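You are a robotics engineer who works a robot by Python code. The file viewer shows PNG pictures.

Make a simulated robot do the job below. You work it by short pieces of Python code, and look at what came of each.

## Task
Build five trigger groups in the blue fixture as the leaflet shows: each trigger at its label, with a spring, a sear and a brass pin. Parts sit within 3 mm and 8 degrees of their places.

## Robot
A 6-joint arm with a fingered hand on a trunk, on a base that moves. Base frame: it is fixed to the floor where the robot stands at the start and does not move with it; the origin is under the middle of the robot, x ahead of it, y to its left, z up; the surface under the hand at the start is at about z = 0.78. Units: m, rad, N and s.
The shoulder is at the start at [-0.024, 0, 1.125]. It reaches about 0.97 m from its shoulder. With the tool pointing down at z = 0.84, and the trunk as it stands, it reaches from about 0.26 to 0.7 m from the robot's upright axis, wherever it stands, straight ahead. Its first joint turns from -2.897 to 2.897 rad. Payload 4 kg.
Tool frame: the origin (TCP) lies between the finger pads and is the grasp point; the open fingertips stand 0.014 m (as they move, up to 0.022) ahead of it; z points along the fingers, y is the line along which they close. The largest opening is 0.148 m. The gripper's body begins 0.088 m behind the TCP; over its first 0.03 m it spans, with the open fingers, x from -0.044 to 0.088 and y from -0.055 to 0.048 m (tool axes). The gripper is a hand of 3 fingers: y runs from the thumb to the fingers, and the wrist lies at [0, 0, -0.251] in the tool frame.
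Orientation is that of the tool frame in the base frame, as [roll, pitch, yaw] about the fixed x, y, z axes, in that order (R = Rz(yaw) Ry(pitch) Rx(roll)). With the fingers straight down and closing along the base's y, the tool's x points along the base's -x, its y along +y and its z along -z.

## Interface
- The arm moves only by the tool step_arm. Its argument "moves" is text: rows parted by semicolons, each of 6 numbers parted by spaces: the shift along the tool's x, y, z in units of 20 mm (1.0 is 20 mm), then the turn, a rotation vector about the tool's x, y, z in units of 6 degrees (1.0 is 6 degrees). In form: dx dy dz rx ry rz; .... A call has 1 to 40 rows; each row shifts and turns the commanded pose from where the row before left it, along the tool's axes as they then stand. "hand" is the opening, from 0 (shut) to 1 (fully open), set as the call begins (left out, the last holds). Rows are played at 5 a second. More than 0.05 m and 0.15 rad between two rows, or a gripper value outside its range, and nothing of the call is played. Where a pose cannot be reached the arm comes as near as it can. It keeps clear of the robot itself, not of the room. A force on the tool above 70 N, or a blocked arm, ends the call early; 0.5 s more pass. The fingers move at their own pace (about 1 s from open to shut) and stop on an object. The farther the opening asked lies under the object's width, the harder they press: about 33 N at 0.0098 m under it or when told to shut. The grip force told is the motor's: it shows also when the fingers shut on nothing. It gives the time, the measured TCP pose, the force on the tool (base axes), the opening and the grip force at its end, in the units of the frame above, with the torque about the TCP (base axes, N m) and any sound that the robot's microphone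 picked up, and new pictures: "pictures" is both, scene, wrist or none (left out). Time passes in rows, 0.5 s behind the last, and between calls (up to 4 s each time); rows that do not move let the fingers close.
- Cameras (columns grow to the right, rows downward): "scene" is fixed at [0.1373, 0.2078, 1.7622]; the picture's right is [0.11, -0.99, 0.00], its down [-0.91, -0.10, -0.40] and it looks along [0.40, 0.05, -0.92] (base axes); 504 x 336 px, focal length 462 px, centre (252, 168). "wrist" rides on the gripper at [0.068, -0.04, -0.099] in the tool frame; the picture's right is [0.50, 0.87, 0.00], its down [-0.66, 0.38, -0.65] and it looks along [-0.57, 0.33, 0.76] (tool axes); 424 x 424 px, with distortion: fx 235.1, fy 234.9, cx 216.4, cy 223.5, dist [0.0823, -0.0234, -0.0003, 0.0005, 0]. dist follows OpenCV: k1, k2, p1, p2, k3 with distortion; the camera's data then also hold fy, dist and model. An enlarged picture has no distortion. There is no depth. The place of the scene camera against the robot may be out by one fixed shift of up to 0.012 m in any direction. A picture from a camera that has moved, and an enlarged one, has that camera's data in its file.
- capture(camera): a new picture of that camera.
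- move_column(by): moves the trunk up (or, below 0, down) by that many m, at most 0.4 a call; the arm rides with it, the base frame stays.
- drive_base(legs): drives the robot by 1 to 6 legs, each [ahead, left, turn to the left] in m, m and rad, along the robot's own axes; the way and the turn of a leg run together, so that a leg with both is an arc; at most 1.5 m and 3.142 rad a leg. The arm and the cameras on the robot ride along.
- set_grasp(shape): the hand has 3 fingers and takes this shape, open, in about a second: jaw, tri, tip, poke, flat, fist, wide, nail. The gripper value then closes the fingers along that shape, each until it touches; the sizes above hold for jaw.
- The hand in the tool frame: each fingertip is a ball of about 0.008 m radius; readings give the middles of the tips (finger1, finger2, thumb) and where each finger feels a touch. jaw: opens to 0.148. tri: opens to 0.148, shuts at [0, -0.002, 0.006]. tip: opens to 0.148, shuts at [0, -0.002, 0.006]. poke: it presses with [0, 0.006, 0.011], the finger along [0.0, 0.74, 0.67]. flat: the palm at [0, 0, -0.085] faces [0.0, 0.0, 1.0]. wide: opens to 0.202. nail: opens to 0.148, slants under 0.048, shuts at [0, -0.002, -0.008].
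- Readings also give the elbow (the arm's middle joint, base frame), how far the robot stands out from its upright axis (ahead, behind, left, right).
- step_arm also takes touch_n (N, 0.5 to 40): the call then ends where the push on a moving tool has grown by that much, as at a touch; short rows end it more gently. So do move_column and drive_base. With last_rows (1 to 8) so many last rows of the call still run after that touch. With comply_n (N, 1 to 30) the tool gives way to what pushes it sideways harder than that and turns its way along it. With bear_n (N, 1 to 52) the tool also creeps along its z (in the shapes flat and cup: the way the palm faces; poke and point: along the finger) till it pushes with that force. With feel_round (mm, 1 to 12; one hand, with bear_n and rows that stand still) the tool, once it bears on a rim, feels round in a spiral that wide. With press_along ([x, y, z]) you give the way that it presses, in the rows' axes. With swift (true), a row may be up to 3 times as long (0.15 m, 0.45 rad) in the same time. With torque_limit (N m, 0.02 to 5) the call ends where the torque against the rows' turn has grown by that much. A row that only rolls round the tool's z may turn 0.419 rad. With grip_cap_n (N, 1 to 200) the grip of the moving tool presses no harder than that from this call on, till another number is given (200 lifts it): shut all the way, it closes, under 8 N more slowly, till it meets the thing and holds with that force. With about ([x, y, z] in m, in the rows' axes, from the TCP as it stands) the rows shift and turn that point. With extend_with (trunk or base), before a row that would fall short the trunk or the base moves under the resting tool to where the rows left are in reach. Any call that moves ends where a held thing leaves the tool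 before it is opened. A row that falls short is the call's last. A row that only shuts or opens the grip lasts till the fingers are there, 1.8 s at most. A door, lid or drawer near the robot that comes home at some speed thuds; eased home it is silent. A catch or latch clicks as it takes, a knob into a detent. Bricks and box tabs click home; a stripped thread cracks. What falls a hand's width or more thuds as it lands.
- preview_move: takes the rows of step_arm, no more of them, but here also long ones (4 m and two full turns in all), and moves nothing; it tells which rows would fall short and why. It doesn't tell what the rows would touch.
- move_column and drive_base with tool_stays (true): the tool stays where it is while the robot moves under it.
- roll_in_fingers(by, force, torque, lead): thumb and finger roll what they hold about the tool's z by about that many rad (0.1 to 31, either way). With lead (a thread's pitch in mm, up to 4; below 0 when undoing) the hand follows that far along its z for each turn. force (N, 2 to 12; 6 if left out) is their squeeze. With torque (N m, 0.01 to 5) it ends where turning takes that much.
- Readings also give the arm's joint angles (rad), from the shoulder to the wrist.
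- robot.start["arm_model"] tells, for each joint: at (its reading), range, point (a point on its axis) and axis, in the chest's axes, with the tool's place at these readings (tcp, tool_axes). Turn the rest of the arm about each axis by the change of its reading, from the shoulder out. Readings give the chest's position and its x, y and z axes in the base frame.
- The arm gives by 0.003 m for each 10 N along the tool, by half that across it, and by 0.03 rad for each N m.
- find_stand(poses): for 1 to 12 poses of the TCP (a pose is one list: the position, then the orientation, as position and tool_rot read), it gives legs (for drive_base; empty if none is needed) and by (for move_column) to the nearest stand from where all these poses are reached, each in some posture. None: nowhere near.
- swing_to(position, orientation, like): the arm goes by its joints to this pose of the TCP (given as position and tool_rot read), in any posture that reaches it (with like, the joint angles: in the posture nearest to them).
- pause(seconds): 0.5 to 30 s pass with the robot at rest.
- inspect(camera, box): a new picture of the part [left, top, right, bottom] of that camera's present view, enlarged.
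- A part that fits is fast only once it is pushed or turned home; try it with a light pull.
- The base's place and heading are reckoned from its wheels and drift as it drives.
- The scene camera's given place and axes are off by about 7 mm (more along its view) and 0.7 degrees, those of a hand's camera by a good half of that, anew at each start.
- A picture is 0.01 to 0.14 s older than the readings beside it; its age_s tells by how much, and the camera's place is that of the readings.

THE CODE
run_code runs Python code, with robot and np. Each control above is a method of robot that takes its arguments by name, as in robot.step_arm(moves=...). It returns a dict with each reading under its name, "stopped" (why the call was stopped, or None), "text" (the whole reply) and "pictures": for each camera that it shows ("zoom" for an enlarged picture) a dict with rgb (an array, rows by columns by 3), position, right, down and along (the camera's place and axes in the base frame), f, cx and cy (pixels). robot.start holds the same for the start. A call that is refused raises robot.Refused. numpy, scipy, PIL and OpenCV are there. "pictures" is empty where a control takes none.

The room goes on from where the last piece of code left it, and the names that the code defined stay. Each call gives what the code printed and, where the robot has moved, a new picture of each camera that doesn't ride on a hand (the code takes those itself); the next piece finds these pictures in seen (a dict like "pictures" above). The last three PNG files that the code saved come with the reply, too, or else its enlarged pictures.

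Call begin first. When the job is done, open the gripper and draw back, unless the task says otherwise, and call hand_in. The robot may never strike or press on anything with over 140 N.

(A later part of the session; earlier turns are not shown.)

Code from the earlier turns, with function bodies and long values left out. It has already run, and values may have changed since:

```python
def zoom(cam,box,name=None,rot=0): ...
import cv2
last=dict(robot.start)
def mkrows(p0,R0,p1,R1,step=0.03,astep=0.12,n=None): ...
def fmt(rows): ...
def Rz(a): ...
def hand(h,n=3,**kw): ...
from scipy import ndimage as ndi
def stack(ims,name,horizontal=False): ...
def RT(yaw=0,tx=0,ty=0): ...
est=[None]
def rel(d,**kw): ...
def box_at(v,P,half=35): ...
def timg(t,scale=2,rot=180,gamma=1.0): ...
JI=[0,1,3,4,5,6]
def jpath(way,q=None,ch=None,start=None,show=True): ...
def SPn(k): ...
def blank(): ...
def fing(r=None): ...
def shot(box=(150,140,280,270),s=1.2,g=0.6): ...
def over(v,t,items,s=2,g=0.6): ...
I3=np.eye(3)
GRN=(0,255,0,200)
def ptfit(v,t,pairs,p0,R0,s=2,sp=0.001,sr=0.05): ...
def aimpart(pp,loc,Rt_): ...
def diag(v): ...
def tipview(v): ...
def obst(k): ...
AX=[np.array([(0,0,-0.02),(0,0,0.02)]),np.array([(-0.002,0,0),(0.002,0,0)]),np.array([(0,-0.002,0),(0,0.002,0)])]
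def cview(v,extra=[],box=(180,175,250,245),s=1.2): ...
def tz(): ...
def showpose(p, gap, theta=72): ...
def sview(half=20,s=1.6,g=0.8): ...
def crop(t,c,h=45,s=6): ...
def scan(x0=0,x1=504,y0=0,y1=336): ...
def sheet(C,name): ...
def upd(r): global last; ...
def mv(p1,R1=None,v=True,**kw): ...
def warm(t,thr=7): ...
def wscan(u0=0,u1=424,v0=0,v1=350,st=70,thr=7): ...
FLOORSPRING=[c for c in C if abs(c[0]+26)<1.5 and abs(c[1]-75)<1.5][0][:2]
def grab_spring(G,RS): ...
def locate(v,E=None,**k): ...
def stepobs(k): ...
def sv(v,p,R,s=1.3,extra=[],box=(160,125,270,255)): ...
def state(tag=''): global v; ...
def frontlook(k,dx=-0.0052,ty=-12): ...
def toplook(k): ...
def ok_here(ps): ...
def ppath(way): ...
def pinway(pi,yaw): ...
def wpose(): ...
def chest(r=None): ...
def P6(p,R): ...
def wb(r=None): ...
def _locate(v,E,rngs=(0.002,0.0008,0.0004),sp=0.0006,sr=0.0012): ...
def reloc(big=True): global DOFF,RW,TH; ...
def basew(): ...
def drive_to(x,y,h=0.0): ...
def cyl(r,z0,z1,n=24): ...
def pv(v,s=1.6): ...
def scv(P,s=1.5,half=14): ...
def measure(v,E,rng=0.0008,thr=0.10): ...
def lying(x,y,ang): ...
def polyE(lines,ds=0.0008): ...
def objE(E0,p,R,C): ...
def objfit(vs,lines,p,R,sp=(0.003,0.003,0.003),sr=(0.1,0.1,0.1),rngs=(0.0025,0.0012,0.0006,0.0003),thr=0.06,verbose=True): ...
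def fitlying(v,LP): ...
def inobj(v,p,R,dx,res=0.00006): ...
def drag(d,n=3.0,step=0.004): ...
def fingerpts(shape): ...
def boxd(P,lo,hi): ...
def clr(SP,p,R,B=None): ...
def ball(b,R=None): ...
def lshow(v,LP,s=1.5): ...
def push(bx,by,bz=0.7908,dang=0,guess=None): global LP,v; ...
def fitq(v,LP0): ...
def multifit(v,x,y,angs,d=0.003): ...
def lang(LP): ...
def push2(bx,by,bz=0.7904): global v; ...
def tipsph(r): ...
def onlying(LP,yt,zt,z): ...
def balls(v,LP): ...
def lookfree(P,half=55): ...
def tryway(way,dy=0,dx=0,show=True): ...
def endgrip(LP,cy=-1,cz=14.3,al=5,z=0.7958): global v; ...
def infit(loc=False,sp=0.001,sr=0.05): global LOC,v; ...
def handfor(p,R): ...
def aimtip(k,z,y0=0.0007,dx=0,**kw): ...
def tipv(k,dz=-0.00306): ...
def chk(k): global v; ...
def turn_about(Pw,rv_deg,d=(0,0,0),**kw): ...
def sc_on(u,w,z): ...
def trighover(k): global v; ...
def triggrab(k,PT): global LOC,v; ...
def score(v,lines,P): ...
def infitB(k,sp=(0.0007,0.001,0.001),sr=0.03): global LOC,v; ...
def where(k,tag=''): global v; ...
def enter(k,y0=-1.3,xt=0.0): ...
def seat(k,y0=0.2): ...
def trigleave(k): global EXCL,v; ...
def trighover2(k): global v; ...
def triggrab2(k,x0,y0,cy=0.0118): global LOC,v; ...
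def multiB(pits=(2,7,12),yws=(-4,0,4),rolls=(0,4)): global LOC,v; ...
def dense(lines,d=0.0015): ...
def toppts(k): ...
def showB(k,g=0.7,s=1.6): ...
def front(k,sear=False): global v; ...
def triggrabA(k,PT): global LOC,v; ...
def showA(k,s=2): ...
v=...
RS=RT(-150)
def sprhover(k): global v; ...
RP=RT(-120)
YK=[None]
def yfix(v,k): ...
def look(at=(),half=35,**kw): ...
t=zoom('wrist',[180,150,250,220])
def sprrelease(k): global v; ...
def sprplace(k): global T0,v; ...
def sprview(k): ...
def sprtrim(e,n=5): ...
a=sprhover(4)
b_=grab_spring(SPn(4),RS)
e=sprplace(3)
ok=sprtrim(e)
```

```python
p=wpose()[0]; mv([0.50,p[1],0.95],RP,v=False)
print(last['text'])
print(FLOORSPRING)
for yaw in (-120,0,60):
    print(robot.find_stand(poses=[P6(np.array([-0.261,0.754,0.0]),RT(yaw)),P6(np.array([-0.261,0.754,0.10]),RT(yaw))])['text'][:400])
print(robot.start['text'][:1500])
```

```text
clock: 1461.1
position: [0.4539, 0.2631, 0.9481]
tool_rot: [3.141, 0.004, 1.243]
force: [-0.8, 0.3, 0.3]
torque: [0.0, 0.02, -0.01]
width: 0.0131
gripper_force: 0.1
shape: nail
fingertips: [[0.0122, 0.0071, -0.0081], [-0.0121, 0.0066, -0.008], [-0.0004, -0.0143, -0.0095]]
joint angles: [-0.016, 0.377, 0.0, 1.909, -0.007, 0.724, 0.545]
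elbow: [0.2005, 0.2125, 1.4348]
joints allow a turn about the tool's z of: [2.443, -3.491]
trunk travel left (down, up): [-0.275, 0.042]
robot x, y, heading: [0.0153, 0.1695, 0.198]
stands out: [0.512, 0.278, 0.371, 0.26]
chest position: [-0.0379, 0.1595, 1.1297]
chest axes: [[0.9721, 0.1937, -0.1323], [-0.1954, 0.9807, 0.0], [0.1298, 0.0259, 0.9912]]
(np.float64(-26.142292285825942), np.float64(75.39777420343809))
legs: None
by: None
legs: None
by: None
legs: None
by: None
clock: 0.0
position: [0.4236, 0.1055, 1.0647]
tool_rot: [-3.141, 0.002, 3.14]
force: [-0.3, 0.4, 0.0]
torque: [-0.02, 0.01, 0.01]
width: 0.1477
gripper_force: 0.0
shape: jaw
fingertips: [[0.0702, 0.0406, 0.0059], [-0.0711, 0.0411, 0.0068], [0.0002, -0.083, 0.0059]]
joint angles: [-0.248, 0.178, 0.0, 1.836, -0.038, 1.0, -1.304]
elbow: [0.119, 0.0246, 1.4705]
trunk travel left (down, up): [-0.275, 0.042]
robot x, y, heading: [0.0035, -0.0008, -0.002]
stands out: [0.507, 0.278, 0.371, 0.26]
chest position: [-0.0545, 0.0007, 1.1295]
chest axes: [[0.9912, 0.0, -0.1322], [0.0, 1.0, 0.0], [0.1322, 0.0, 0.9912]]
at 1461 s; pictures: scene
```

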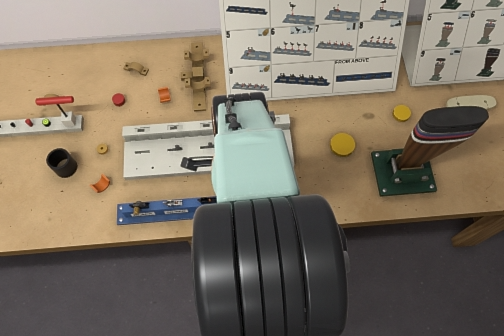

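```python
for z in (0.0,0.015,0.03,0.05,0.08,0.11,0.15,0.2,0.3):
    out=[]
    for R_ in (RT(-120),RT(-120,0,15),RT(-120,0,-15)):
        r=robot.find_stand(poses=[P6(np.array([0.45,0.17,z]),R_)]); out.append((None if r.get('legs') is None else np.round(r['legs'],2).tolist(),r.get('by')))
    print(z,out)
blank()
```

```text
0.0 [(None, None), (None, None), (None, None)]
0.015 [(None, None), (None, None), (None, None)]
0.03 [(None, None), (None, None), (None, None)]
0.05 [(None, None), (None, None), (None, None)]
0.08 [([[0.15, -0.15, 0.0]], -0.2), (None, None), ([[0.08, 0.0, 0.0]], -0.2)]
0.11 [([[0.15, 0.0, 0.0]], -0.2), ([[0.22, 0.0, 0.0]], -0.2), ([[0.15, 0.0, 0.0]], -0.2)]
0.15 [([[0.15, 0.0, 0.0]], -0.2), ([[0.22, 0.0, 0.0]], -0.2), ([[0.15, 0.0, 0.0]], -0.2)]
0.2 [([[0.15, 0.0, 0.0]], -0.2), ([[0.15, 0.0, 0.0]], -0.2), ([[0.08, 0.0, 0.0]], -0.2)]
0.3 [([], -0.2), ([[0.08, 0.0, 0.0]], -0.2), ([], -0.2)]
at 1461 s; pictures: scene, z.png
```

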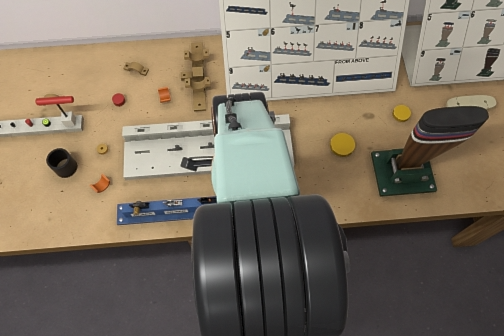

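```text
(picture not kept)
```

```python
b=basew(); hand(0.5,n=3)
def pol(a,r,z,dyaw=0): return (np.array([b[0]+r*np.cos(np.radians(a)),b[1]+r*np.sin(np.radians(a)),z]),RT(a-120+dyaw))
way=[pol(0,0.45,1.12),pol(30,0.45,1.12,40),pol(60,0.45,1.12,80),pol(90,0.45,1.12,120)]
jpath(way); print(ppath(way))
for w_ in way: mv(*w_,v=False)
v=look(loc=False,boxes=[[0,0,212,212],[212,0,424,212],[0,212,212,424],[212,212,424,424]])
SPF=np.array([-0.2614,0.754,0.002])
t=zoom('wrist',[0,0,424,424])
a=over(v,t,[([np.array([[0.03*np.cos(a_),0.03*np.sin(a_),0] for a_ in np.linspace(0,6.3,20)])],SPF,I3,GRN)],s=1.8,g=0.6)
b_=timg(zoom('wrist',box_at(v,SPF,20)),1.8,gamma=0.6)
stack([a,b_],'a.png',True)
```

```text
[ 0.    0.16  1.69 -0.    1.16  0.52] margin 0.68 min|q5| 0.78 err 0.0000
[-0.54  0.16  1.71 -0.07  1.16 -0.14] margin 0.81 min|q5| 1.14 err 0.0000
[-1.07  0.19  1.74 -0.13  1.15 -0.81] margin 0.79 min|q5| 1.14 err 0.0000
[-1.59  0.22  1.78 -0.15  1.14 -1.49] margin 0.75 min|q5| 1.13 err 0.0000
would fall short: row 3, 4 (row 3: the arm would meet the robot's body; short by 0.036 m and 0.192 rad; no clear posture reaches the last pose from he
!!! off by 0.035843049247919125 about the tool's z of: [3.665, -2.269]
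trunk travel left (down, up): [-0.275, 0.042]
robot x, y, heading: [0.0153, 0.1695, 0.198]
stands out: [0.318, 0.278, 0.42, 0.26]
chest position: [-0.0379, 0.1595, 1.1297]
chest axes: [[0.9721, 0.1937, -0.1323], [-0.1954, 0.9807, 0.0], [0.1297, 0.0258, 0.9912]]
Traceback (most recent call last):
  File "code212", line 5, in <module>
    for w_ in way: mv(*w_,v=False)
                   ~~^^^^^^^^^^^^^
  File "code80", line 6, in mv
    print('!!! off by',e,r['text'][-300:]); est[0]=None; raise RuntimeError('fell short')
                                                         ^^^^^^^^^^^^^^^^^^^^^^^^^^^^^^^^
RuntimeError: fell short
at 1469 s; pictures: scene
```

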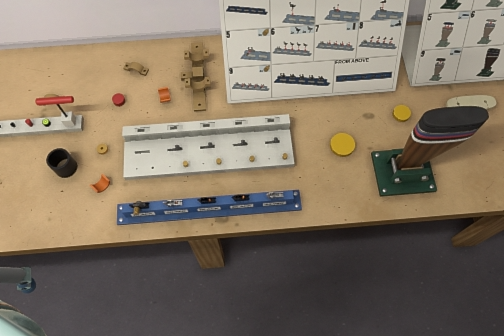

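```python
print(last['text'][:300]); print(wpose()[0])
v=look(loc=False,boxes=[[0,0,212,212]])
SPF=np.array([-0.2614,0.754,0.002])
t=zoom('wrist',[0,0,424,424])
RING=[np.array([[0.03*np.cos(a_),0.03*np.sin(a_),0] for a_ in np.linspace(0,6.3,20)])]
a=over(v,t,[(RING,SPF,I3,GRN)],s=1.8,g=0.6)
stack([a],'a.png',True)
```

```text
clock: 1469.2
position: [0.19, 0.577, 1.1203]
tool_rot: [3.141, 0.003, -2.794]
force: [0.1, -0.6, -0.3]
torque: [0.0, 0.03, 0.02]
width: 0.0739
gripper_force: 0.0
shape: nail
fingertips: [[0.0384, 0.022, 0.006], [-0.039, 0.0229, 0.0053], [-0.0006, -0.0451, 0.0054]]
joint angles: [-0.986, 0.166, 0.0,
[0.3007 0.5309 1.1205]
at 1470 s; pictures: scene, a.png
```

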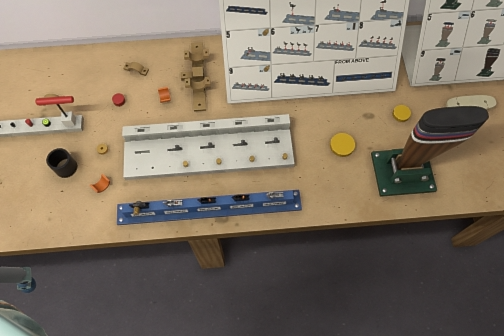

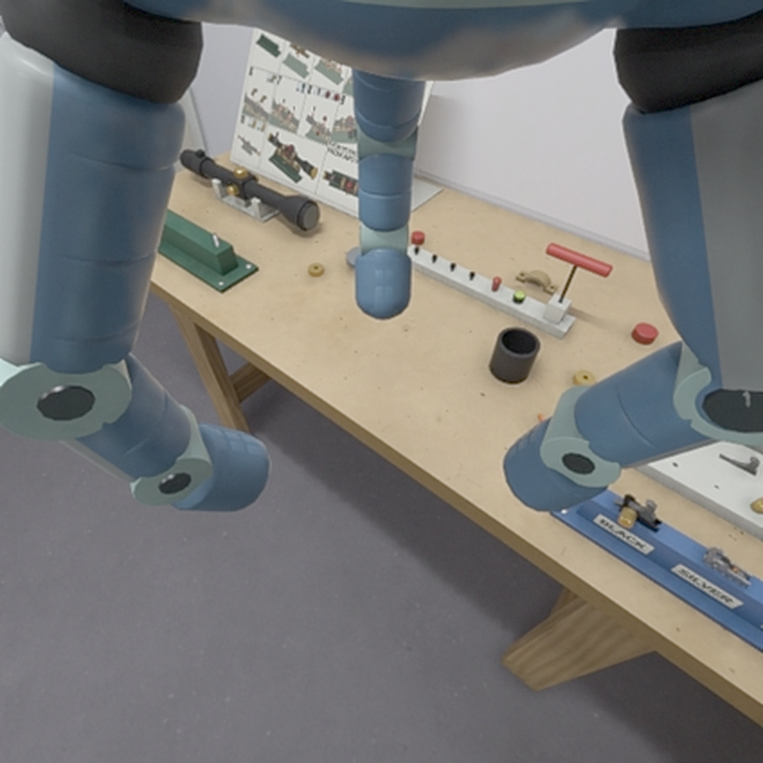

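```python
def safe(way,**kw):
    s=ppath(way); print(s)
    if not s.startswith('every'): raise RuntimeError('not in reach')
    for w_ in way: r=mv(*w_,v=False,**kw)
    return r
safe([(pol(42,0.52,1.12)[0],RT(10)),(pol(42,0.52,1.12)[0],RT(105))])
v=look(loc=False,boxes=[[0,0,212,212]]); t=zoom('wrist',[0,0,424,424])
a=over(v,t,[(RING,SPF,I3,GRN)],s=1.8,g=0.6)
b_=timg(zoom('wrist',box_at(v,SPF,20)),1.8,gamma=0.6)
stack([a,b_],'a.png',True)
```

```text
every row is in reach
at 1475 s; pictures: scene, a.png
```

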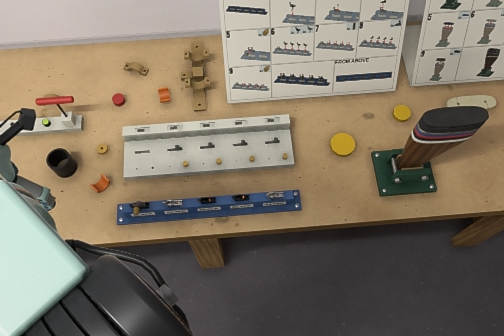

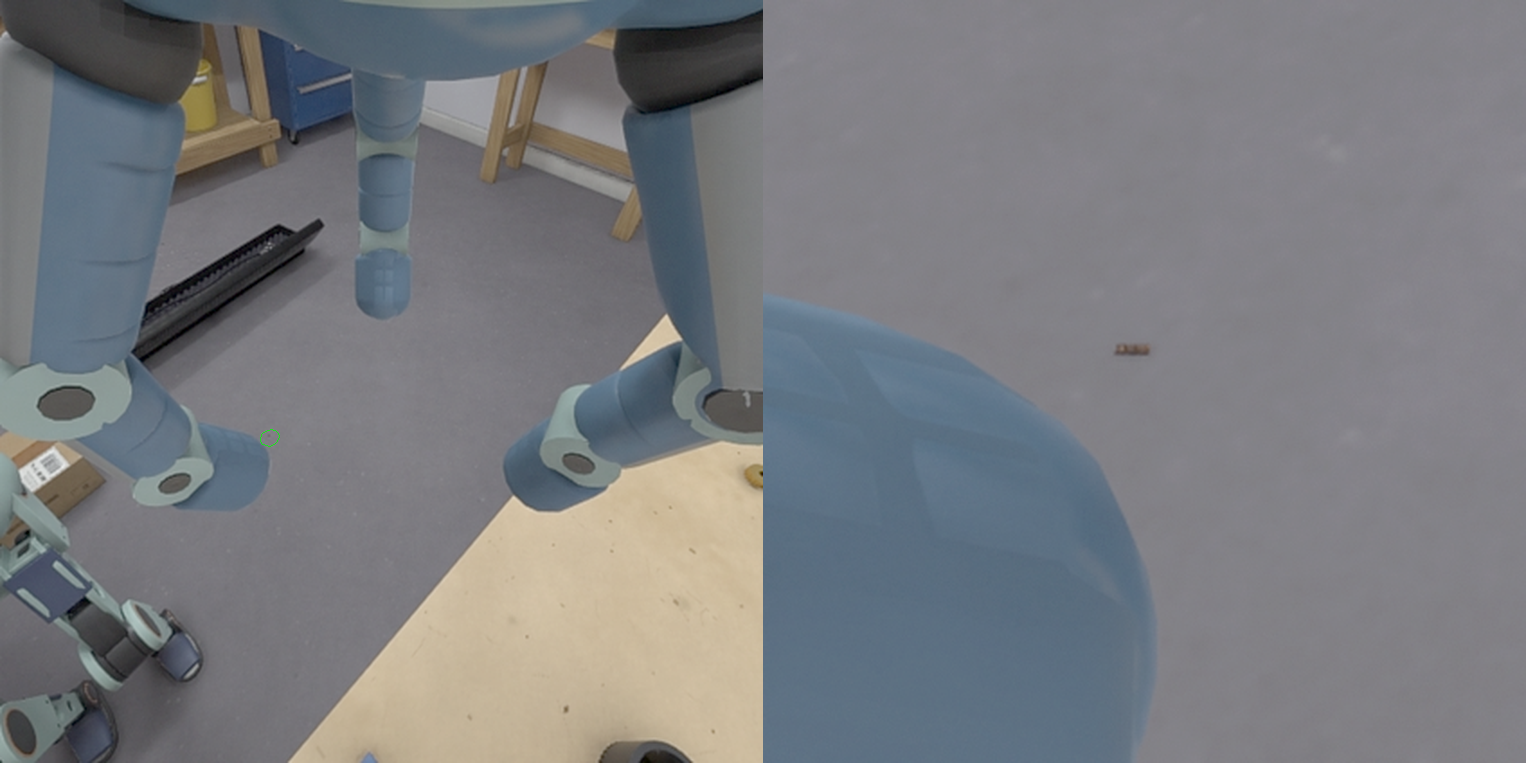

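```python
def px2w(v,t,u,w,s,z=0):
    U=424-u/s; W_=424-w/s; d=v['Rw']@np.array([(U-t['cx'])/t['f'],(W_-t['cy'])/t['f'],1]); return v['Cw']+d*(z-v['Cw'][2])/d[2]
for nm,u,w in (('box corner',104,481),('box2',30,540),('case1',305,250),('case2',138,360),('toeL',190,682),('heelL',160,610),('toeR',100,760),('trestle',622,240),('shelf',270,165)):
    print(nm,np.round(px2w(v,t,u,w,1.8),2))
t2=zoom('wrist',box_at(v,SPF,20))
print(px2w(v,t2,1116-763,349,1.8,0.0017),px2w(v,t2,1150-763,349,1.8,0.0017)); print(basew())
blank()
```

```text
box corner [-0.48  0.32  0.  ]
box2 [-0.45  0.11  0.  ]
case1 [-0.98  1.48  0.  ]
case2 [-0.87  0.61  0.  ]
toeL [0.13 0.25 0.  ]
heelL [-0.05  0.27  0.  ]
toeR [0.12 0.05 0.  ]
trestle [0.03 2.64 0.  ]
shelf [-1.79  1.87  0.  ]
[-0.274   0.7536  0.0017] [-0.2665  0.7612  0.0017]
[0.0495 0.1656 0.0005]
at 1475 s; pictures: z.png
```

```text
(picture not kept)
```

```python
SPF=np.array([-0.270,0.757,0.0017])
safe([pol(20,0.47,1.12,120),pol(0,0.43,1.12,90)]); hand(0.2,n=3)
HOME=basew().copy()
drive_to(0.03,0.42,0.0)
H=np.radians(135)
drive_to(0.03,0.43,H/2); drive_to(SPF[0]-0.45*np.cos(H),SPF[1]-0.45*np.sin(H),H)
print(last['text'][-420:])
v=look(loc=False,boxes=[[0,0,212,212]]); t=zoom('wrist',[0,0,424,424])
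a=over(v,t,[(RING,SPF,I3,GRN)],s=1.8,g=0.6)
b_=timg(zoom('wrist',box_at(v,SPF,24)),1.8,gamma=0.6)
stack([a,b_],'a.png',True)
```

```text
every row is in reach
None [0.0269 0.4274 0.0025]
None [0.0305 0.4343 1.1445]
None [0.0403 0.4448 2.2935]
-0.0203, 0.0109, -0.0085], [0.0001, -0.023, -0.0079]]
joint angles: [-0.009, 0.098, 0.0, 1.765, -0.007, 1.147, -1.035]
elbow: [-0.1248, 0.5023, 1.482]
trunk travel left (down, up): [-0.275, 0.042]
robot x, y, heading: [-0.0485, 0.4415, 2.491]
stands out: [0.503, 0.278, 0.371, 0.26]
chest position: [-0.0049, 0.4101, 1.1293]
chest axes: [[-0.7888, 0.6003, -0.1322], [-0.6056, -0.7958, 0.0001], [-0.1051, 0.0802, 0.9912]]
at 1492 s; pictures: scene, a.png
```

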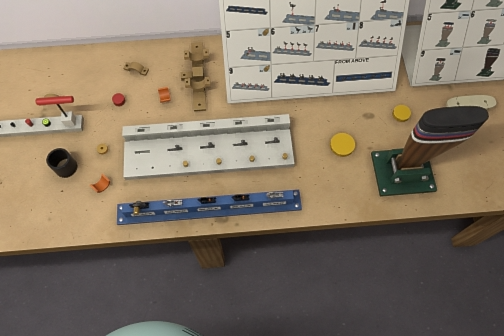

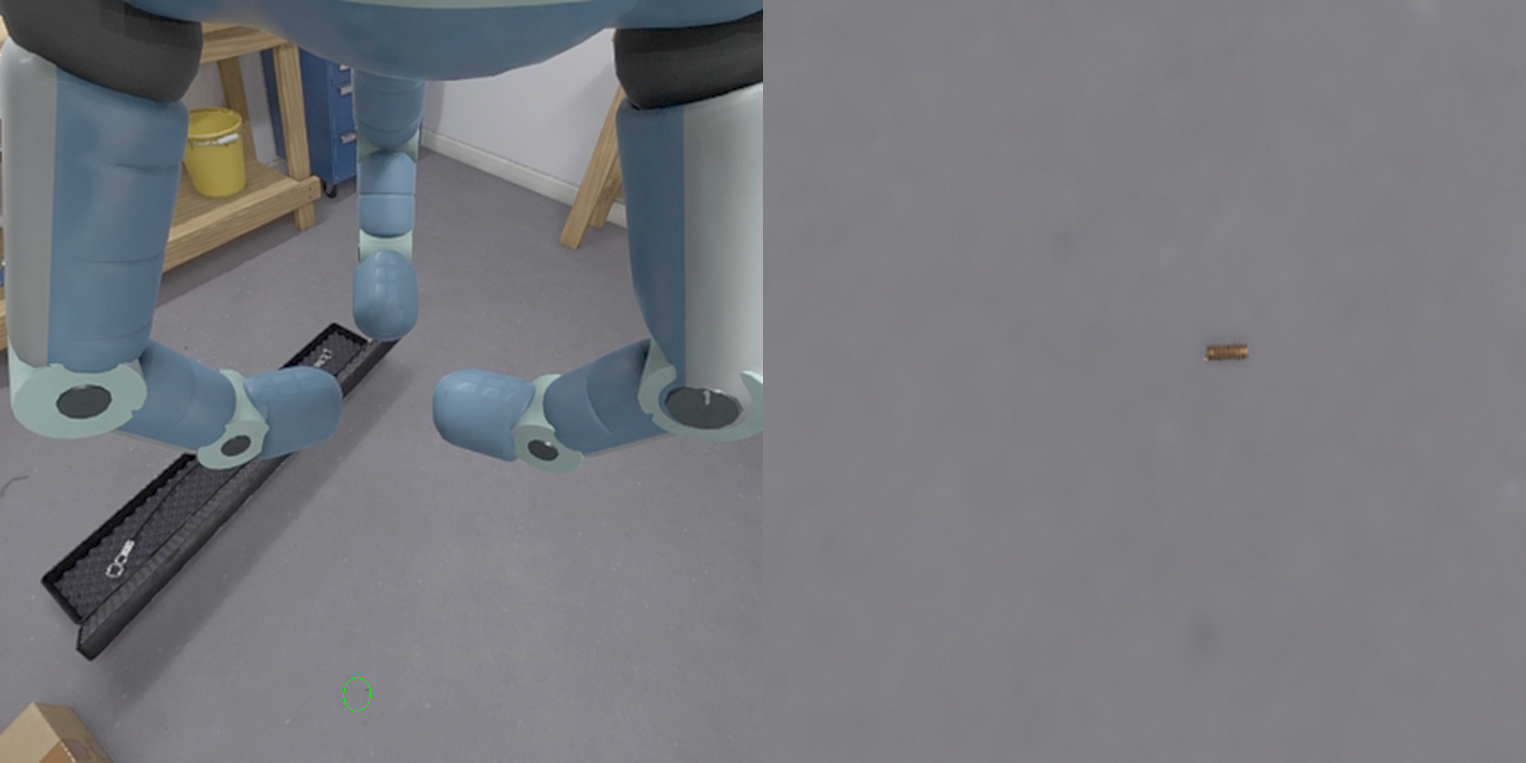

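```python
t2=zoom('wrist',box_at(v,SPF,24))
e1,e2=px2w(v,t2,1206-763,352,1.8,0.0017),px2w(v,t2,1249-763,352,1.8,0.0017); SPF=(e1+e2)/2; print(SPF,np.linalg.norm(e2-e1),np.degrees(np.arctan2(*(e2-e1)[1::-1])))
r=upd(robot.move_column(by=-0.275)); est[0]=None; print(r['text'])
for z in (0.0,0.02,0.05):
    out=[]
    for yaw in (45,105,165):
        r=robot.find_stand(poses=[P6(np.r_[SPF[:2],z],RT(yaw))]); out.append((None if r.get('legs') is None else np.round(r['legs'],2).tolist(),r.get('by')))
    print(z,out)
blank()
```

```text
[-0.2564  0.7774  0.0017] 0.010976430048075022 41.540055713467545
clock: 1495.8
position: [-0.3903, 0.6996, 0.8483]
tool_rot: [-3.135, -0.001, -1.174]
force: [-0.1, -0.9, 0.2]
torque: [0.04, 0.0, -0.03]
width: 0.0293
gripper_force: 0.1
shape: nail
fingertips: [[0.0197, 0.0112, -0.0089], [-0.0203, 0.0109, -0.0085], [0.0001, -0.023, -0.0079]]
joint angles: [-0.009, -0.044, 0.0, 1.801, -0.007, 1.143, -1.033]
elbow: [-0.1292, 0.5038, 1.2084]
trunk travel left (down, up): [0.0, 0.317]
robot x, y, heading: [-0.0485, 0.4415, 2.491]
stands out: [0.503, 0.307, 0.371, 0.26]
chest position: [-0.0153, 0.4178, 0.8573]
chest axes: [[-0.7723, 0.5874, -0.242], [-0.6054, -0.7959, 0.0], [-0.1926, 0.1465, 0.9703]]
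0.0 [(None, None), (None, None), (None, None)]
0.02 [(None, None), (None, None), (None, None)]
0.05 [(None, None), (None, None), (None, None)]
at 1496 s; pictures: scene, z.png
```

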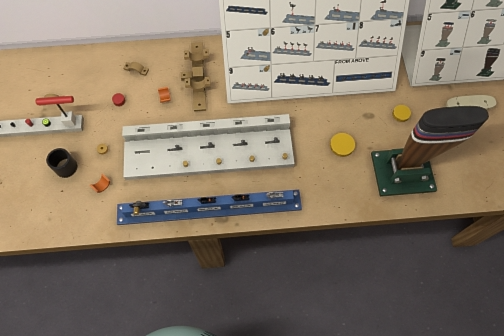

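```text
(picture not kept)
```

```python
b=basew(); Hh=b[2]
def loc2w(X,Y,z): return np.array([b[0]+X*np.cos(Hh)-Y*np.sin(Hh),b[1]+X*np.sin(Hh)+Y*np.cos(Hh),z])
Rf=wpose()[1]
def ptext(way):
    p0,R0=wpose(); rows=[]
    for p1,R1 in way:
        rows+=mkrows(p0,R0,np.array(p1,float),R1,n=1); p0,R0=np.array(p1,float),R1
    return robot.preview_move(moves=fmt(rows))['text'].split('\n')[0][:330]
for X in (0.2,0.25,0.3,0.35,0.4,0.45):
    way=[(loc2w(0.45,0,0.4),Rf),(loc2w(X,0,0.15),Rf),(loc2w(X,0,0.06),Rf),(loc2w(X,0,0.0),Rf)]
    q,o=jpath(way,show=False); print(X,np.round(q[JI],2),np.round(o[-1],3)); print('   ',ptext(way))
blank()
```

```text
0.2 [-0.01  1.98  1.21 -3.12  0.28  2.08] [-0.26   0.284  0.   ]
    would fall short: row 3, 4 (row 3: the arm would meet the robot's body; short by 0.053 m and 0.0 rad; no clear posture reaches the last pose from here; with extend_with the robot looks for a place from which the rows are in reach)
0.25 [-0.01  1.96  1.09  0.04 -0.15 -1.08] [0.099 0.153 0.   ]
    would fall short: row 3, 4 (row 3: the arm would meet the robot's body; short by 0.033 m and 0.0 rad; no clear posture reaches the last pose from here; with extend_with the robot looks for a place from which the rows are in reach)
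0.3 [-0.01  1.96  0.94 -2.29  0.01  1.25] [-0.214  0.009  0.   ]
    every row is in reach
0.35 [-0.    2.01  0.72 -0.04  0.17 -1.01] [0.052 0.053 0.   ]
    would fall short: row 3 (row 3: the arm can't take that pose from this posture; short by 0.014 m and 0.0 rad; another posture of the arm reaches the last pose; with extend_with the robot looks for a place from which the rows are in reach)
0.4 [-0.    2.21  0.17 -0.01  0.52 -1.03] [-0.155  0.236  0.008]
    would fall short: row 4 (row 4: joint 2 at its end (1 is at the shoulder); short by 0.012 m and 0.0 rad; no clear posture reaches the last pose from here; with extend_with the robot looks for a place from which the rows are in reach)
0.45 [-0.    2.18  0.12 -0.01  0.6  -1.04] [-0.121  0.598  0.03 ]
    would fall short: row 4 (row 4: joint 2 at its end (1 is at the shoulder); short by 0.045 m and 0.0 rad; no clear posture reaches the last pose from here; with extend_with the robot looks for a place from which the rows are in reach)
at 1496 s; pictures: scene, z.png
```

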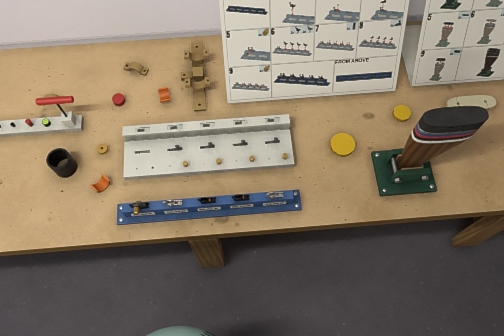

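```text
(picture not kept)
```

```python
for Y in (0.0,-0.1,-0.17,-0.24,0.12):
  for Rr in (0.30,0.33,0.345,0.36):
    X=np.sqrt(Rr**2-Y**2); k_=0.42/Rr
    way=[(loc2w(X*k_,Y*k_,0.4),Rf),(loc2w(X*(1+k_)/2,Y*(1+k_)/2,0.15),Rf),(loc2w(X,Y,0.04),Rf),(loc2w(X,Y,-0.004),Rf)]
    q,o=jpath(way,show=False); print(round(X,3),Y,np.round(q[JI],2),'margin %.3f minq5 %.2f %.2f'%(o[:,0].min(),o[2,1],o[3,1]),ptext(way)[:75])
blank()
```

```text
0.3 0.0 [-0.01  1.98  0.91 -0.81  0.01 -0.23] margin -0.218 minq5 0.09 0.01 would fall short: row 2, 4 (row 2: the arm can't take that pose from this p
0.33 0.0 [-0.01  2.    0.79 -0.06  0.11 -0.98] margin -0.114 minq5 0.01 0.04 would fall short: row 2 (row 2: the arm can't take that pose from this post
0.345 0.0 [-0.    2.02  0.71 -0.04  0.17 -1.  ] margin 0.038 minq5 0.01 0.09 would fall short: row 2, 3, 4 (row 2: the arm can't take that pose from thi
0.36 0.0 [-0.    2.05  0.61 -0.03  0.24 -1.02] margin 0.010 minq5 0.02 0.15 every row is in reach
0.283 -0.1 [ 0.22  1.99  0.92  1.63  0.05 -2.89] margin -1.003 minq5 0.11 0.05 would fall short: row 2, 3, 4 (row 2: joint 6 at its end (1 is at the shoul
0.314 -0.1 [ 0.21  2.01  0.79  0.41  0.11 -1.65] margin -0.601 minq5 0.05 0.06 every row is in reach
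0.33 -0.1 [ 0.2   2.03  0.72  0.26  0.17 -1.5 ] margin -0.313 minq5 0.04 0.10 every row is in reach
0.346 -0.1 [ 0.2   2.05  0.62  0.18  0.23 -1.41] margin 0.006 minq5 0.05 0.15 every row is in reach
0.247 -0.17 [ 0.4   2.01  0.93  1.75  0.09 -3.19] margin -0.970 minq5 0.15 0.09 would fall short: row 2, 3, 4 (row 2: joint 6 at its end (1 is at the shoul
0.283 -0.17 [ 0.37  2.02  0.8   0.73  0.12 -2.14] margin -0.576 minq5 0.09 0.08 would fall short: row 2, 3 (row 2: joint 6 at its end (1 is at the shoulder
0.3 -0.17 [ 0.36  2.04  0.73  0.48  0.17 -1.87] margin -0.376 minq5 0.08 0.11 every row is in reach
0.317 -0.17 [ 0.35  2.06  0.63  0.34  0.23 -1.71] margin -0.177 minq5 0.08 0.15 every row is in reach
0.18 -0.24 [ 0.62  2.04  0.94  1.86  0.14 -3.51] margin -1.075 minq5 0.20 0.14 would fall short: row 2, 3, 4 (row 2: joint 6 at its end (1 is at the shoul
0.226 -0.24 [ 0.56  2.05  0.81  1.05  0.14 -2.64] margin -0.715 minq5 0.13 0.12 would fall short: row 2, 3, 4 (row 2: joint 6 at its end (1 is at the shoul
0.248 -0.24 [ 0.54  2.06  0.74  0.73  0.18 -2.29] margin -0.560 minq5 0.12 0.13 would fall short: row 2, 3 (row 2: joint 6 at its end (1 is at the shoulder
0.268 -0.24 [ 0.52  2.08  0.65  0.52  0.23 -2.06] margin -0.405 minq5 0.12 0.16 would fall short: row 2 (row 2: joint 6 at its end (1 is at the shoulder); 
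0.275 0.12 [-0.28  1.99  0.91 -1.52  0.07  0.74] margin 0.065 minq5 0.12 0.07 would fall short: row 3, 4 (row 3: the arm would meet the robot's body; sho
0.307 0.12 [-0.26  2.01  0.79 -0.55  0.13 -0.24] margin 0.045 minq5 0.07 0.08 every row is in reach
0.323 0.12 [-0.25  2.03  0.71 -0.37  0.18 -0.44] margin 0.027 minq5 0.07 0.11 every row is in reach
0.339 0.12 [-0.25  2.06  0.61 -0.26  0.25 -0.55] margin -0.000 minq5 0.07 0.16 every row is in reach
at 1496 s; pictures: scene, z.png
```

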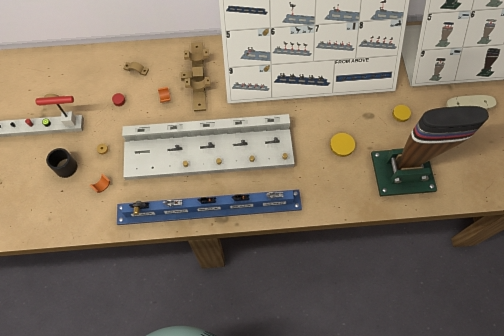

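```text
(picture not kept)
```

```python
RF=RT(41.5)
way=[(loc2w(0.50,0,0.65),RF),(loc2w(0.52,0,0.35),RF),(loc2w(0.47,0,0.14),RF)]
jpath(way); safe(way); hand(0.10,n=3)
def floorlook(P,half=20,s=1.6):
    global v,t
    v=look(loc=False,boxes=[[0,0,212,212]]); est[0]=(v['pt'].copy(),wpose()[1]); t=zoom('wrist',box_at(v,P,half)); v['tiles'].append(t)
    a=np.asarray(t['rgb']).astype(float); w=cv2.GaussianBlur(a[...,0]-a[...,2],(0,0),1.5); w-=np.median(w)
    m=w>max(6,0.35*w.max()); m=cv2.morphologyEx(m.astype(np.uint8),cv2.MORPH_CLOSE,np.ones((9,9))); lab_,n_=ndi.label(m)
    if n_==0: return None
    j=1+np.argmax([(lab_==i+1).sum() for i in range(n_)]); ys,xs=np.nonzero(lab_==j)
    d=np.c_[(xs-t['cx'])/t['f'],(ys-t['cy'])/t['f'],np.ones(len(xs))]@v['Rw'].T; Q=v['Cw']+d*((P[2]-v['Cw'][2])/d[:,2])[:,None]
    (cx,cy),(l1,l2),an=cv2.minAreaRect((Q[:,:2]*1000).astype(np.float32))
    if l2>l1: l1,l2,an=l2,l1,an+90
    print('spring',round(cx,1),round(cy,1),'len',round(l1,1),'wid',round(l2,1),'ang',round(an%180,1),'TCP',np.round(v['pt']*1000,1))
    return np.array([cx/1000,cy/1000,P[2]]),an%180
SPF,an=floorlook(SPF,30)
stack([timg(t,1.6,gamma=0.7),timg(zoom('wrist',[0,0,424,424]),1.6,gamma=0.7)],'a.png',True)
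```

```text
[-0.    0.38  1.77 -0.    0.74  0.  ] margin 0.73 min|q5| 0.74 err 0.0000
[-0.    1.07  1.46 -0.    0.37  0.  ] margin 0.79 min|q5| 0.37 err 0.0000
[-0.    1.6   1.02 -0.    0.28  0.  ] margin 0.46 min|q5| 0.27 err 0.0000
every row is in reach
spring -258.3 777.7 len 11.5 wid 2.9 ang 45.6 TCP [-272.2  799.2  140.9]
at 1505 s; pictures: scene, a.png
```

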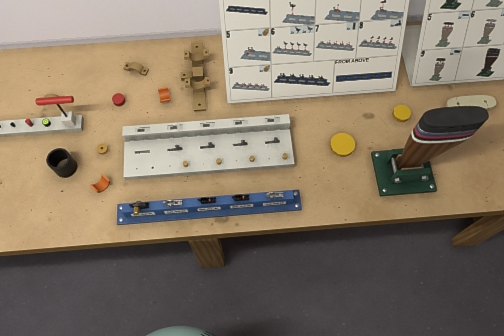

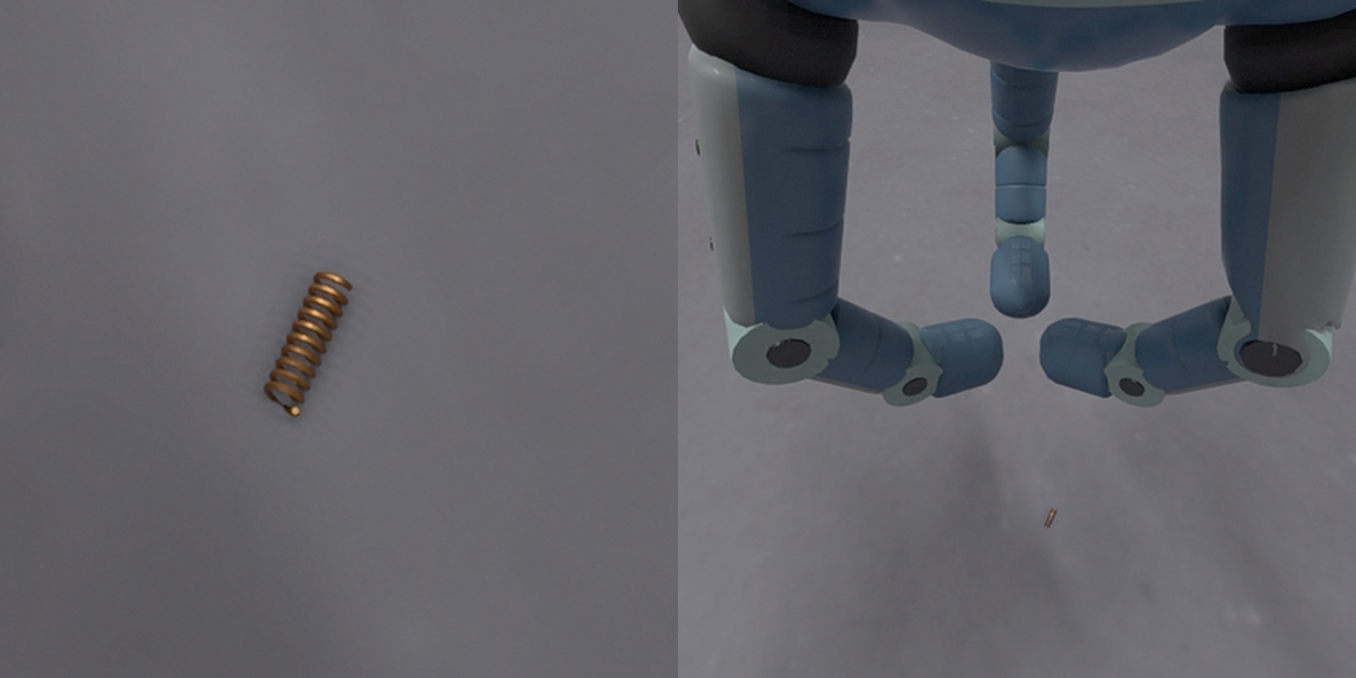

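```python
def rel2base(P):
    b=basew(); d=Rz(-b[2])[:2,:2]@(P[:2]-b[:2]); return d
d=rel2base(SPF); print(d)
r=upd(robot.drive_base(legs=[[float(d[0]-0.342),0.0,0.0]])); est[0]=None; print(r['stopped'],rel2base(SPF),r['trunk travel left (down, up)'],np.round(r['chest position'],3))
b=basew(); Hh=b[2]
SPF,an=floorlook(SPF,50); print(rel2base(SPF))
RF=RT(45.6); d=rel2base(SPF)
way=[(loc2w(0.41,d[1],0.075),RF),(loc2w(0.375,d[1],0.045),RF),(np.r_[SPF[:2],0.025],RF),(np.r_[SPF[:2],-0.004],RF)]
jpath(way); print(ptext(way)); blank()
```

```text
[0.4472 0.0038]
None [0.3396 0.0079] [0.0, 0.317] [-0.101  0.481  0.858]
spring -259.1 778.8 len 11.6 wid 3.3 ang 46.4 TCP [-342.5  878.   139.7]
[0.3406 0.0078]
[-0.01  1.76  0.96 -0.01  0.18 -0.06] margin 0.30 min|q5| 0.18 err 0.0000
[-0.01  1.84  0.94 -0.01  0.12 -0.05] margin 0.22 min|q5| 0.12 err 0.0000
[-0.01  1.89  0.95 -0.03  0.06 -0.04] margin 0.17 min|q5| 0.06 err 0.0000
[-0.01  2.02  0.73 -0.01  0.15 -0.06] margin 0.04 min|q5| 0.15 err 0.0000
every row is in reach
at 1507 s; pictures: scene, z.png
```

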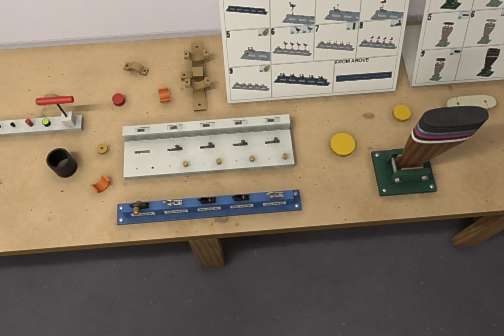

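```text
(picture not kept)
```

```python
mv(*way[0],v=False); mv(*way[1],step=0.01,v=False)
SPF,an=floorlook(SPF,24); v1=dict(v); t1=t; S1=SPF.copy()
mv(loc2w(0.355,d[1],0.025),RF,step=0.004,touch_n=3,v=False)
r=mv(np.r_[SPF[:2],0.014],RF,step=0.003,touch_n=3,v=False); print(r['stopped'],np.round(r['joint angles'],2))
SPF,an=floorlook(SPF,20)
print('cam1',np.round((v1['Cw']-S1)*1000,1),'cam2',np.round((v['Cw']-SPF)*1000,1),'tilt',np.round(np.degrees(v['Rt'][:2,2]),2)); fing()
stack([timg(t,1.6,gamma=0.7),over(v,zoom('wrist',[150,140,280,270]),[(AX,v['pt'],v['Rt'],GRN)],s=1.6,g=0.7)],'a.png',True)
```

```text
spring -258.4 779.6 len 10.5 wid 2.8 ang 42.6 TCP [-281.   804.6   45.4]
None [-0.01  1.94  0.    0.87 -0.01  0.09 -0.06]
spring -259.1 779.1 len 11.6 wid 3.2 ang 42.5 TCP [-259.2  778.7   13.2]
cam1 [-46.  -49.9 144.2] cam2 [-23.4 -75.3 112. ] tilt [-0.  -0.1]
  w 0.0152 gf 0.1 r [15.2 16.  14.2] z [-7.3 -7.8 -7.6] touch None F [ 0.1 -0.1  0. ] T [-0.   -0.01  0.  ]
at 1514 s; pictures: scene, a.png
```

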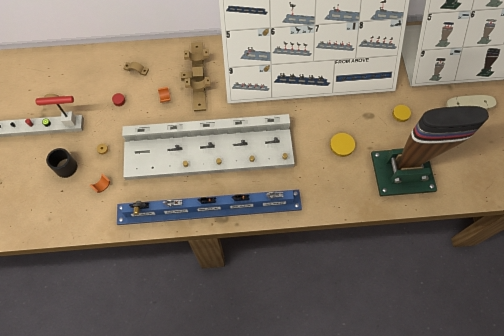

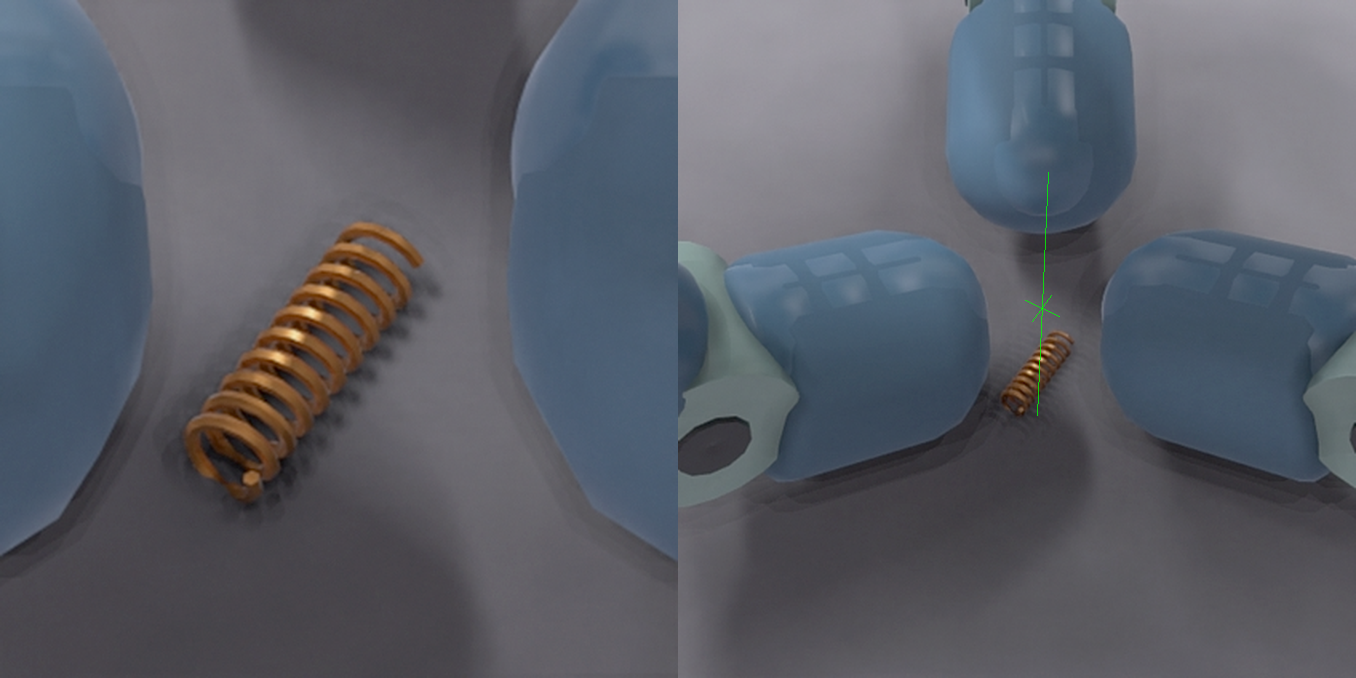

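```python
RF=RT(43.5); G=np.r_[SPF[:2],0]+RF[:,1]*0.0013
mv(G+[0,0,0.004],RF,step=0.002,touch_n=2.5,v=False)
SPF,an=floorlook(SPF,20); print('spring in tool',np.round(v['Rt'].T@(SPF-v['pt'])*1000,1))
G=np.r_[SPF[:2],0]+RF[:,1]*0.0013; e=(G-v['pt'])*1000
r=rel([e[0]*0.8,e[1]*0.8,e[2]-2.5],step=0.0007,touch_n=2.5,v=False); print(r['stopped'],np.round(r['joint angles'],2)); fing()
SPF,an=floorlook(SPF,20); print('spring in tool',np.round(v['Rt'].T@(SPF-v['pt'])*1000,1)); fing()
stack([over(v,zoom('wrist',[170,160,260,250]),[(AX,v['pt'],v['Rt'],GRN)],s=1.6,g=0.7)],'a.png',True)
```

```text
spring -259.2 778.0 len 12.2 wid 3.3 ang 42.4 TCP [-260.   777.8    4.6]
spring in tool [-0.7 -0.3  2.9]
t 1519.2 pW [-260.8  781.2   -0.9] F [0.  0.5 0.3] gf 0.0 stopped in row 11: the force on the tool changed by as much 
stopped in row 11: the force on the tool changed by as much as was asked; the commanded pose now lies on the row's line, as far along as the tool got [-0.01  2.    0.    0.75  0.    0.15 -0.04]
  w 0.0153 gf 0.0 r [15.2 16.  14.2] z [-7.3 -7.8 -7.6] touch [[0.0134, 0.0085, 0.0005], None, None] F [0.  0.5 0.3] T [-0.04  0.01  0.03] stopped in row 11: the force on the tool changed by as much as was asked; the commanded pose now lies on the row's line, as far along as the tool got
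spring -259.5 779.0 len 12.4 wid 3.4 ang 42.4 TCP [-259.7  779.8    0.3]
spring in tool [ 0.4 -0.7 -1.4]
  w 0.0152 gf 0.0 r [15.2 16.  14.2] z [-7.3 -7.8 -7.6] touch None F [0.  0.2 0.4] T [-0.02 -0.03  0.01]
at 1520 s; pictures: scene, a.png
```

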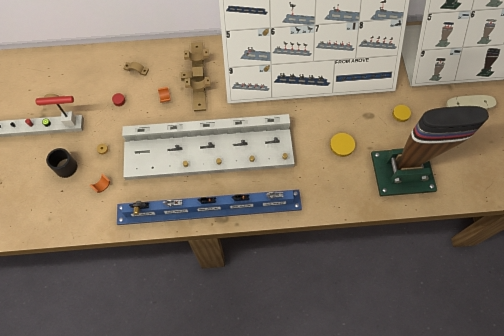

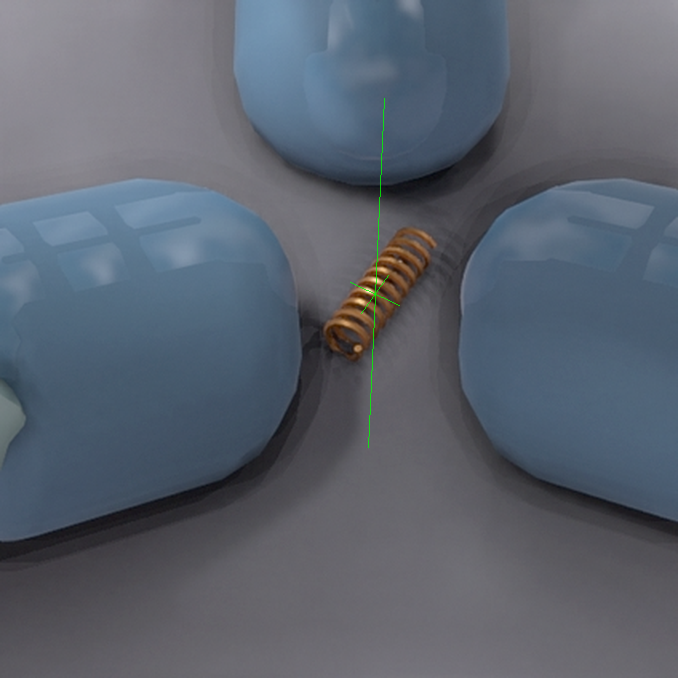

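```python
hand(0.10,n=5,bear_n=3); fing()
hand(0.0,n=8,grip_cap_n=5,bear_n=3); fing(); print(tz(),np.round(last['joint angles'],2)); est[0]=None; print(wpose()[0])
fb=(175,160,255,240)
a=shot(fb,g=0.6)
rel([0,0,10],step=0.004,v=False); fing(); b_=shot(fb,g=0.6)
stack([a,b_],'a.png',True)
```

```text
w 0.0151 gf 0.0 r [14.6 16.  14.2] z [-8.  -7.8 -7.6] touch [[0.0125, 0.0069, 0.0005], [-0.0135, 0.0077, -0.0005], [-0.0001, -0.0152, 0.0003]] F [ 0.1 -0.2  3.7] T [-0.01 -0.04 -0.02] 
  w 0.0028 gf 5.1 r [9.1 9.3 8.5] z [-8.3 -9.1 -9.6] touch [[0.0046, 0.0005, -0.0031], [-0.0055, -0.0007, -0.0028], [0.0001, -0.0032, -0.004]] F [ 0.2 -0.   2.9] T [-0.01  0.03  0.01] 
[[4.6, 0.5, -3.1], [-5.5, -0.7, -2.8], [0.1, -3.2, -4.0]] [-0.01  2.    0.    0.75  0.    0.14 -0.04]
[-0.2596  0.7798 -0.0011]
  w 0.0029 gf 5.2 r [9.1 9.2 8.5] z [-8.3 -7.9 -9.6] touch [[0.0048, 0.0005, -0.0025], [-0.0046, -0.0013, -0.0031], [-0.0001, -0.0038, -0.0028]] F [ 0.4 -0.4 -0.1] T [ 0.    0.   -0.01]
at 1524 s; pictures: scene, a.png
```

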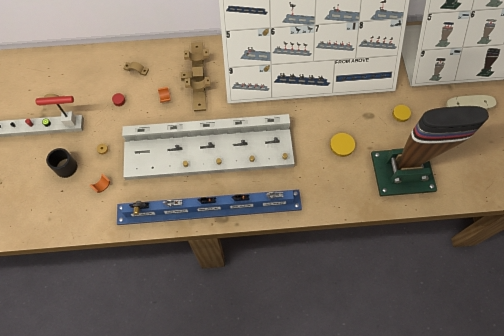

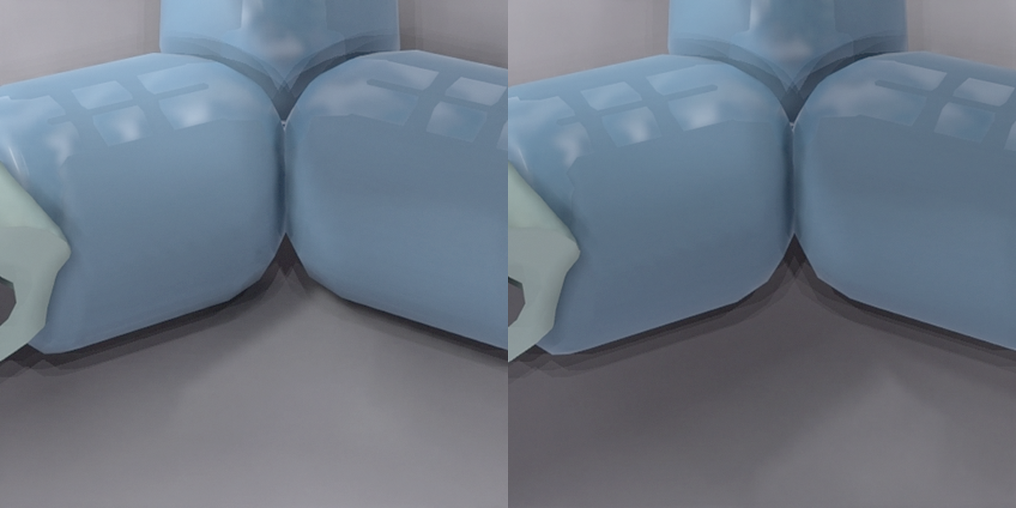

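```python
def tmean(n=6):
    T=[]
    for i in range(n):
        upd(robot.pause(seconds=0.5)); T.append([[np.nan]*3 if q is None else q for q in (last.get('touch') or [None]*3)])
    print(last['clock'],'w',last['width'],'gf',last['gripper_force'],np.round(np.nanmean(np.array(T,float),0)*1000,1).tolist())
tmean(); upd(robot.pause(seconds=15)); tmean(); blank()
```

```text
1526.7 w 0.003 gf 5.2 [[4.7, -0.5, -3.2], [-5.4, -0.8, -2.8], [-0.7, -3.3, -2.9]]
1544.8 w 0.0024 gf 5.1 [[4.9, -1.0, -2.4], [-4.9, -1.1, -2.0], [-0.1, -2.9, -2.8]]
at 1545 s; pictures: scene, z.png
```

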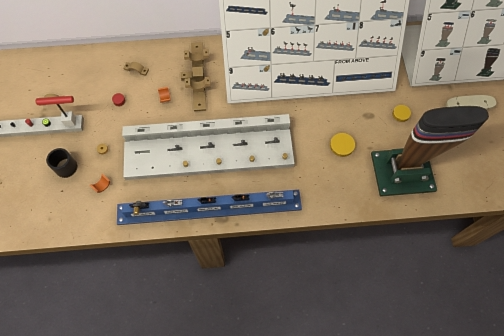

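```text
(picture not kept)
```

```python
rel([0,0,-5],step=0.002,v=False)
for i in range(3):
    upd(robot.pause(seconds=8)); tmean(); fing()
blank()
```

```text
1556.7 w 0.0024 gf 4.7 [[5.0, -1.1, -2.2], [-5.1, -1.0, -2.1], [-0.2, -2.7, -3.2]]
  w 0.0024 gf 4.7 r [9.  9.2 9.3] z [-8.3 -7.9 -8.7] touch [[0.0051, -0.0014, -0.0027], [-0.0043, -0.0002, -0.002], [-0.0003, -0.0027, -0.0033]] F [-0.1 -0.2 -0.2] T [-0.04  0.02  0.  ] 
1567.7 w 0.0024 gf 5.3 [[4.9, -1.4, -1.9], [-4.9, -1.1, -2.1], [0.0, -2.7, -3.0]]
  w 0.0024 gf 5.3 r [9.  9.2 9.3] z [-8.3 -7.9 -8.7] touch [[0.0042, -0.0013, -0.0015], [-0.0052, -0.0014, -0.0029], [0.0005, -0.0032, -0.0034]] F [ 0.  -0.2  0.1] T [-0.02  0.04  0.  ] 
1578.8 w 0.0024 gf 5.0 [[5.1, -0.9, -2.2], [-4.8, -1.2, -1.8], [-0.0, -2.8, -2.8]]
  w 0.0024 gf 5.0 r [9.  9.2 9.3] z [-8.3 -7.9 -8.7] touch [[0.0055, -0.0007, -0.0021], [-0.0051, -0.001, -0.0019], [-0.0007, -0.0034, -0.0027]] F [-0.3 -0.1 -0.1] T [-0.01 -0.01 -0.01]
at 1579 s; pictures: scene, z.png
```

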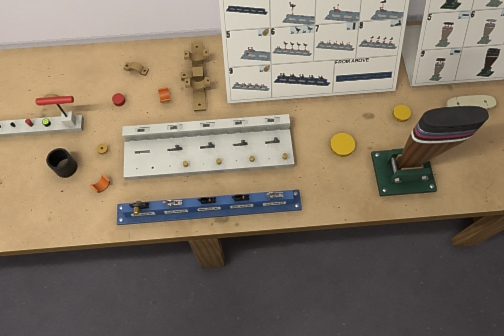

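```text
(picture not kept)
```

```python
d=rel2base(wpose()[0])
way=[(loc2w(0.355,d[1],0.025),RF),(loc2w(0.41,d[1],0.075),RF),(loc2w(0.47,0,0.14),RF),(loc2w(0.52,0,0.35),RF),(loc2w(0.48,0,0.70),RF)]
print(ptext(way))
mv(*way[0],step=0.008,v=False); mv(*way[1],step=0.015,v=False); print(tz())
for w_ in way[2:]: mv(*w_,step=0.03,v=False)
print(tz())
r=upd(robot.move_column(by=0.275)); est[0]=None; print(r['stopped'],tz(),wpose()[0],r['trunk travel left (down, up)'])
def holding(): return all(q is not None for q in tz()) and last['width']>0.0012
if holding():
    r=upd(robot.drive_base(legs=[[-0.11,0.0,0.0]])); est[0]=None; print(tz())
    if holding(): drive_to(0.02,0.42,0.0); print(tz(),wpose()[0])
blank()
```

```text
every row is in reach
[[5.1, -0.4, -2.5], [-5.4, -0.4, -1.8], [-0.1, -3.0, -3.7]]
[[4.7, -0.9, -2.0], [-4.7, -1.0, -2.1], [0.7, -3.6, -4.2]]
None [[4.3, -1.7, -2.4], [-5.1, -0.6, -2.3], [-0.5, -2.5, -4.2]] [-0.3434  0.8884  0.9742] [-0.275, 0.042]
[[4.3, -1.0, -2.2], [-5.8, -0.2, -2.0], [-0.5, -3.9, -4.1]]
None [0.0204 0.4536 0.0905]
[[3.7, -0.2, -3.6], [-5.7, -1.6, -2.8], [-0.8, -2.9, -3.0]] [0.5011 0.4945 0.974 ]
at 1598 s; pictures: scene, z.png
```

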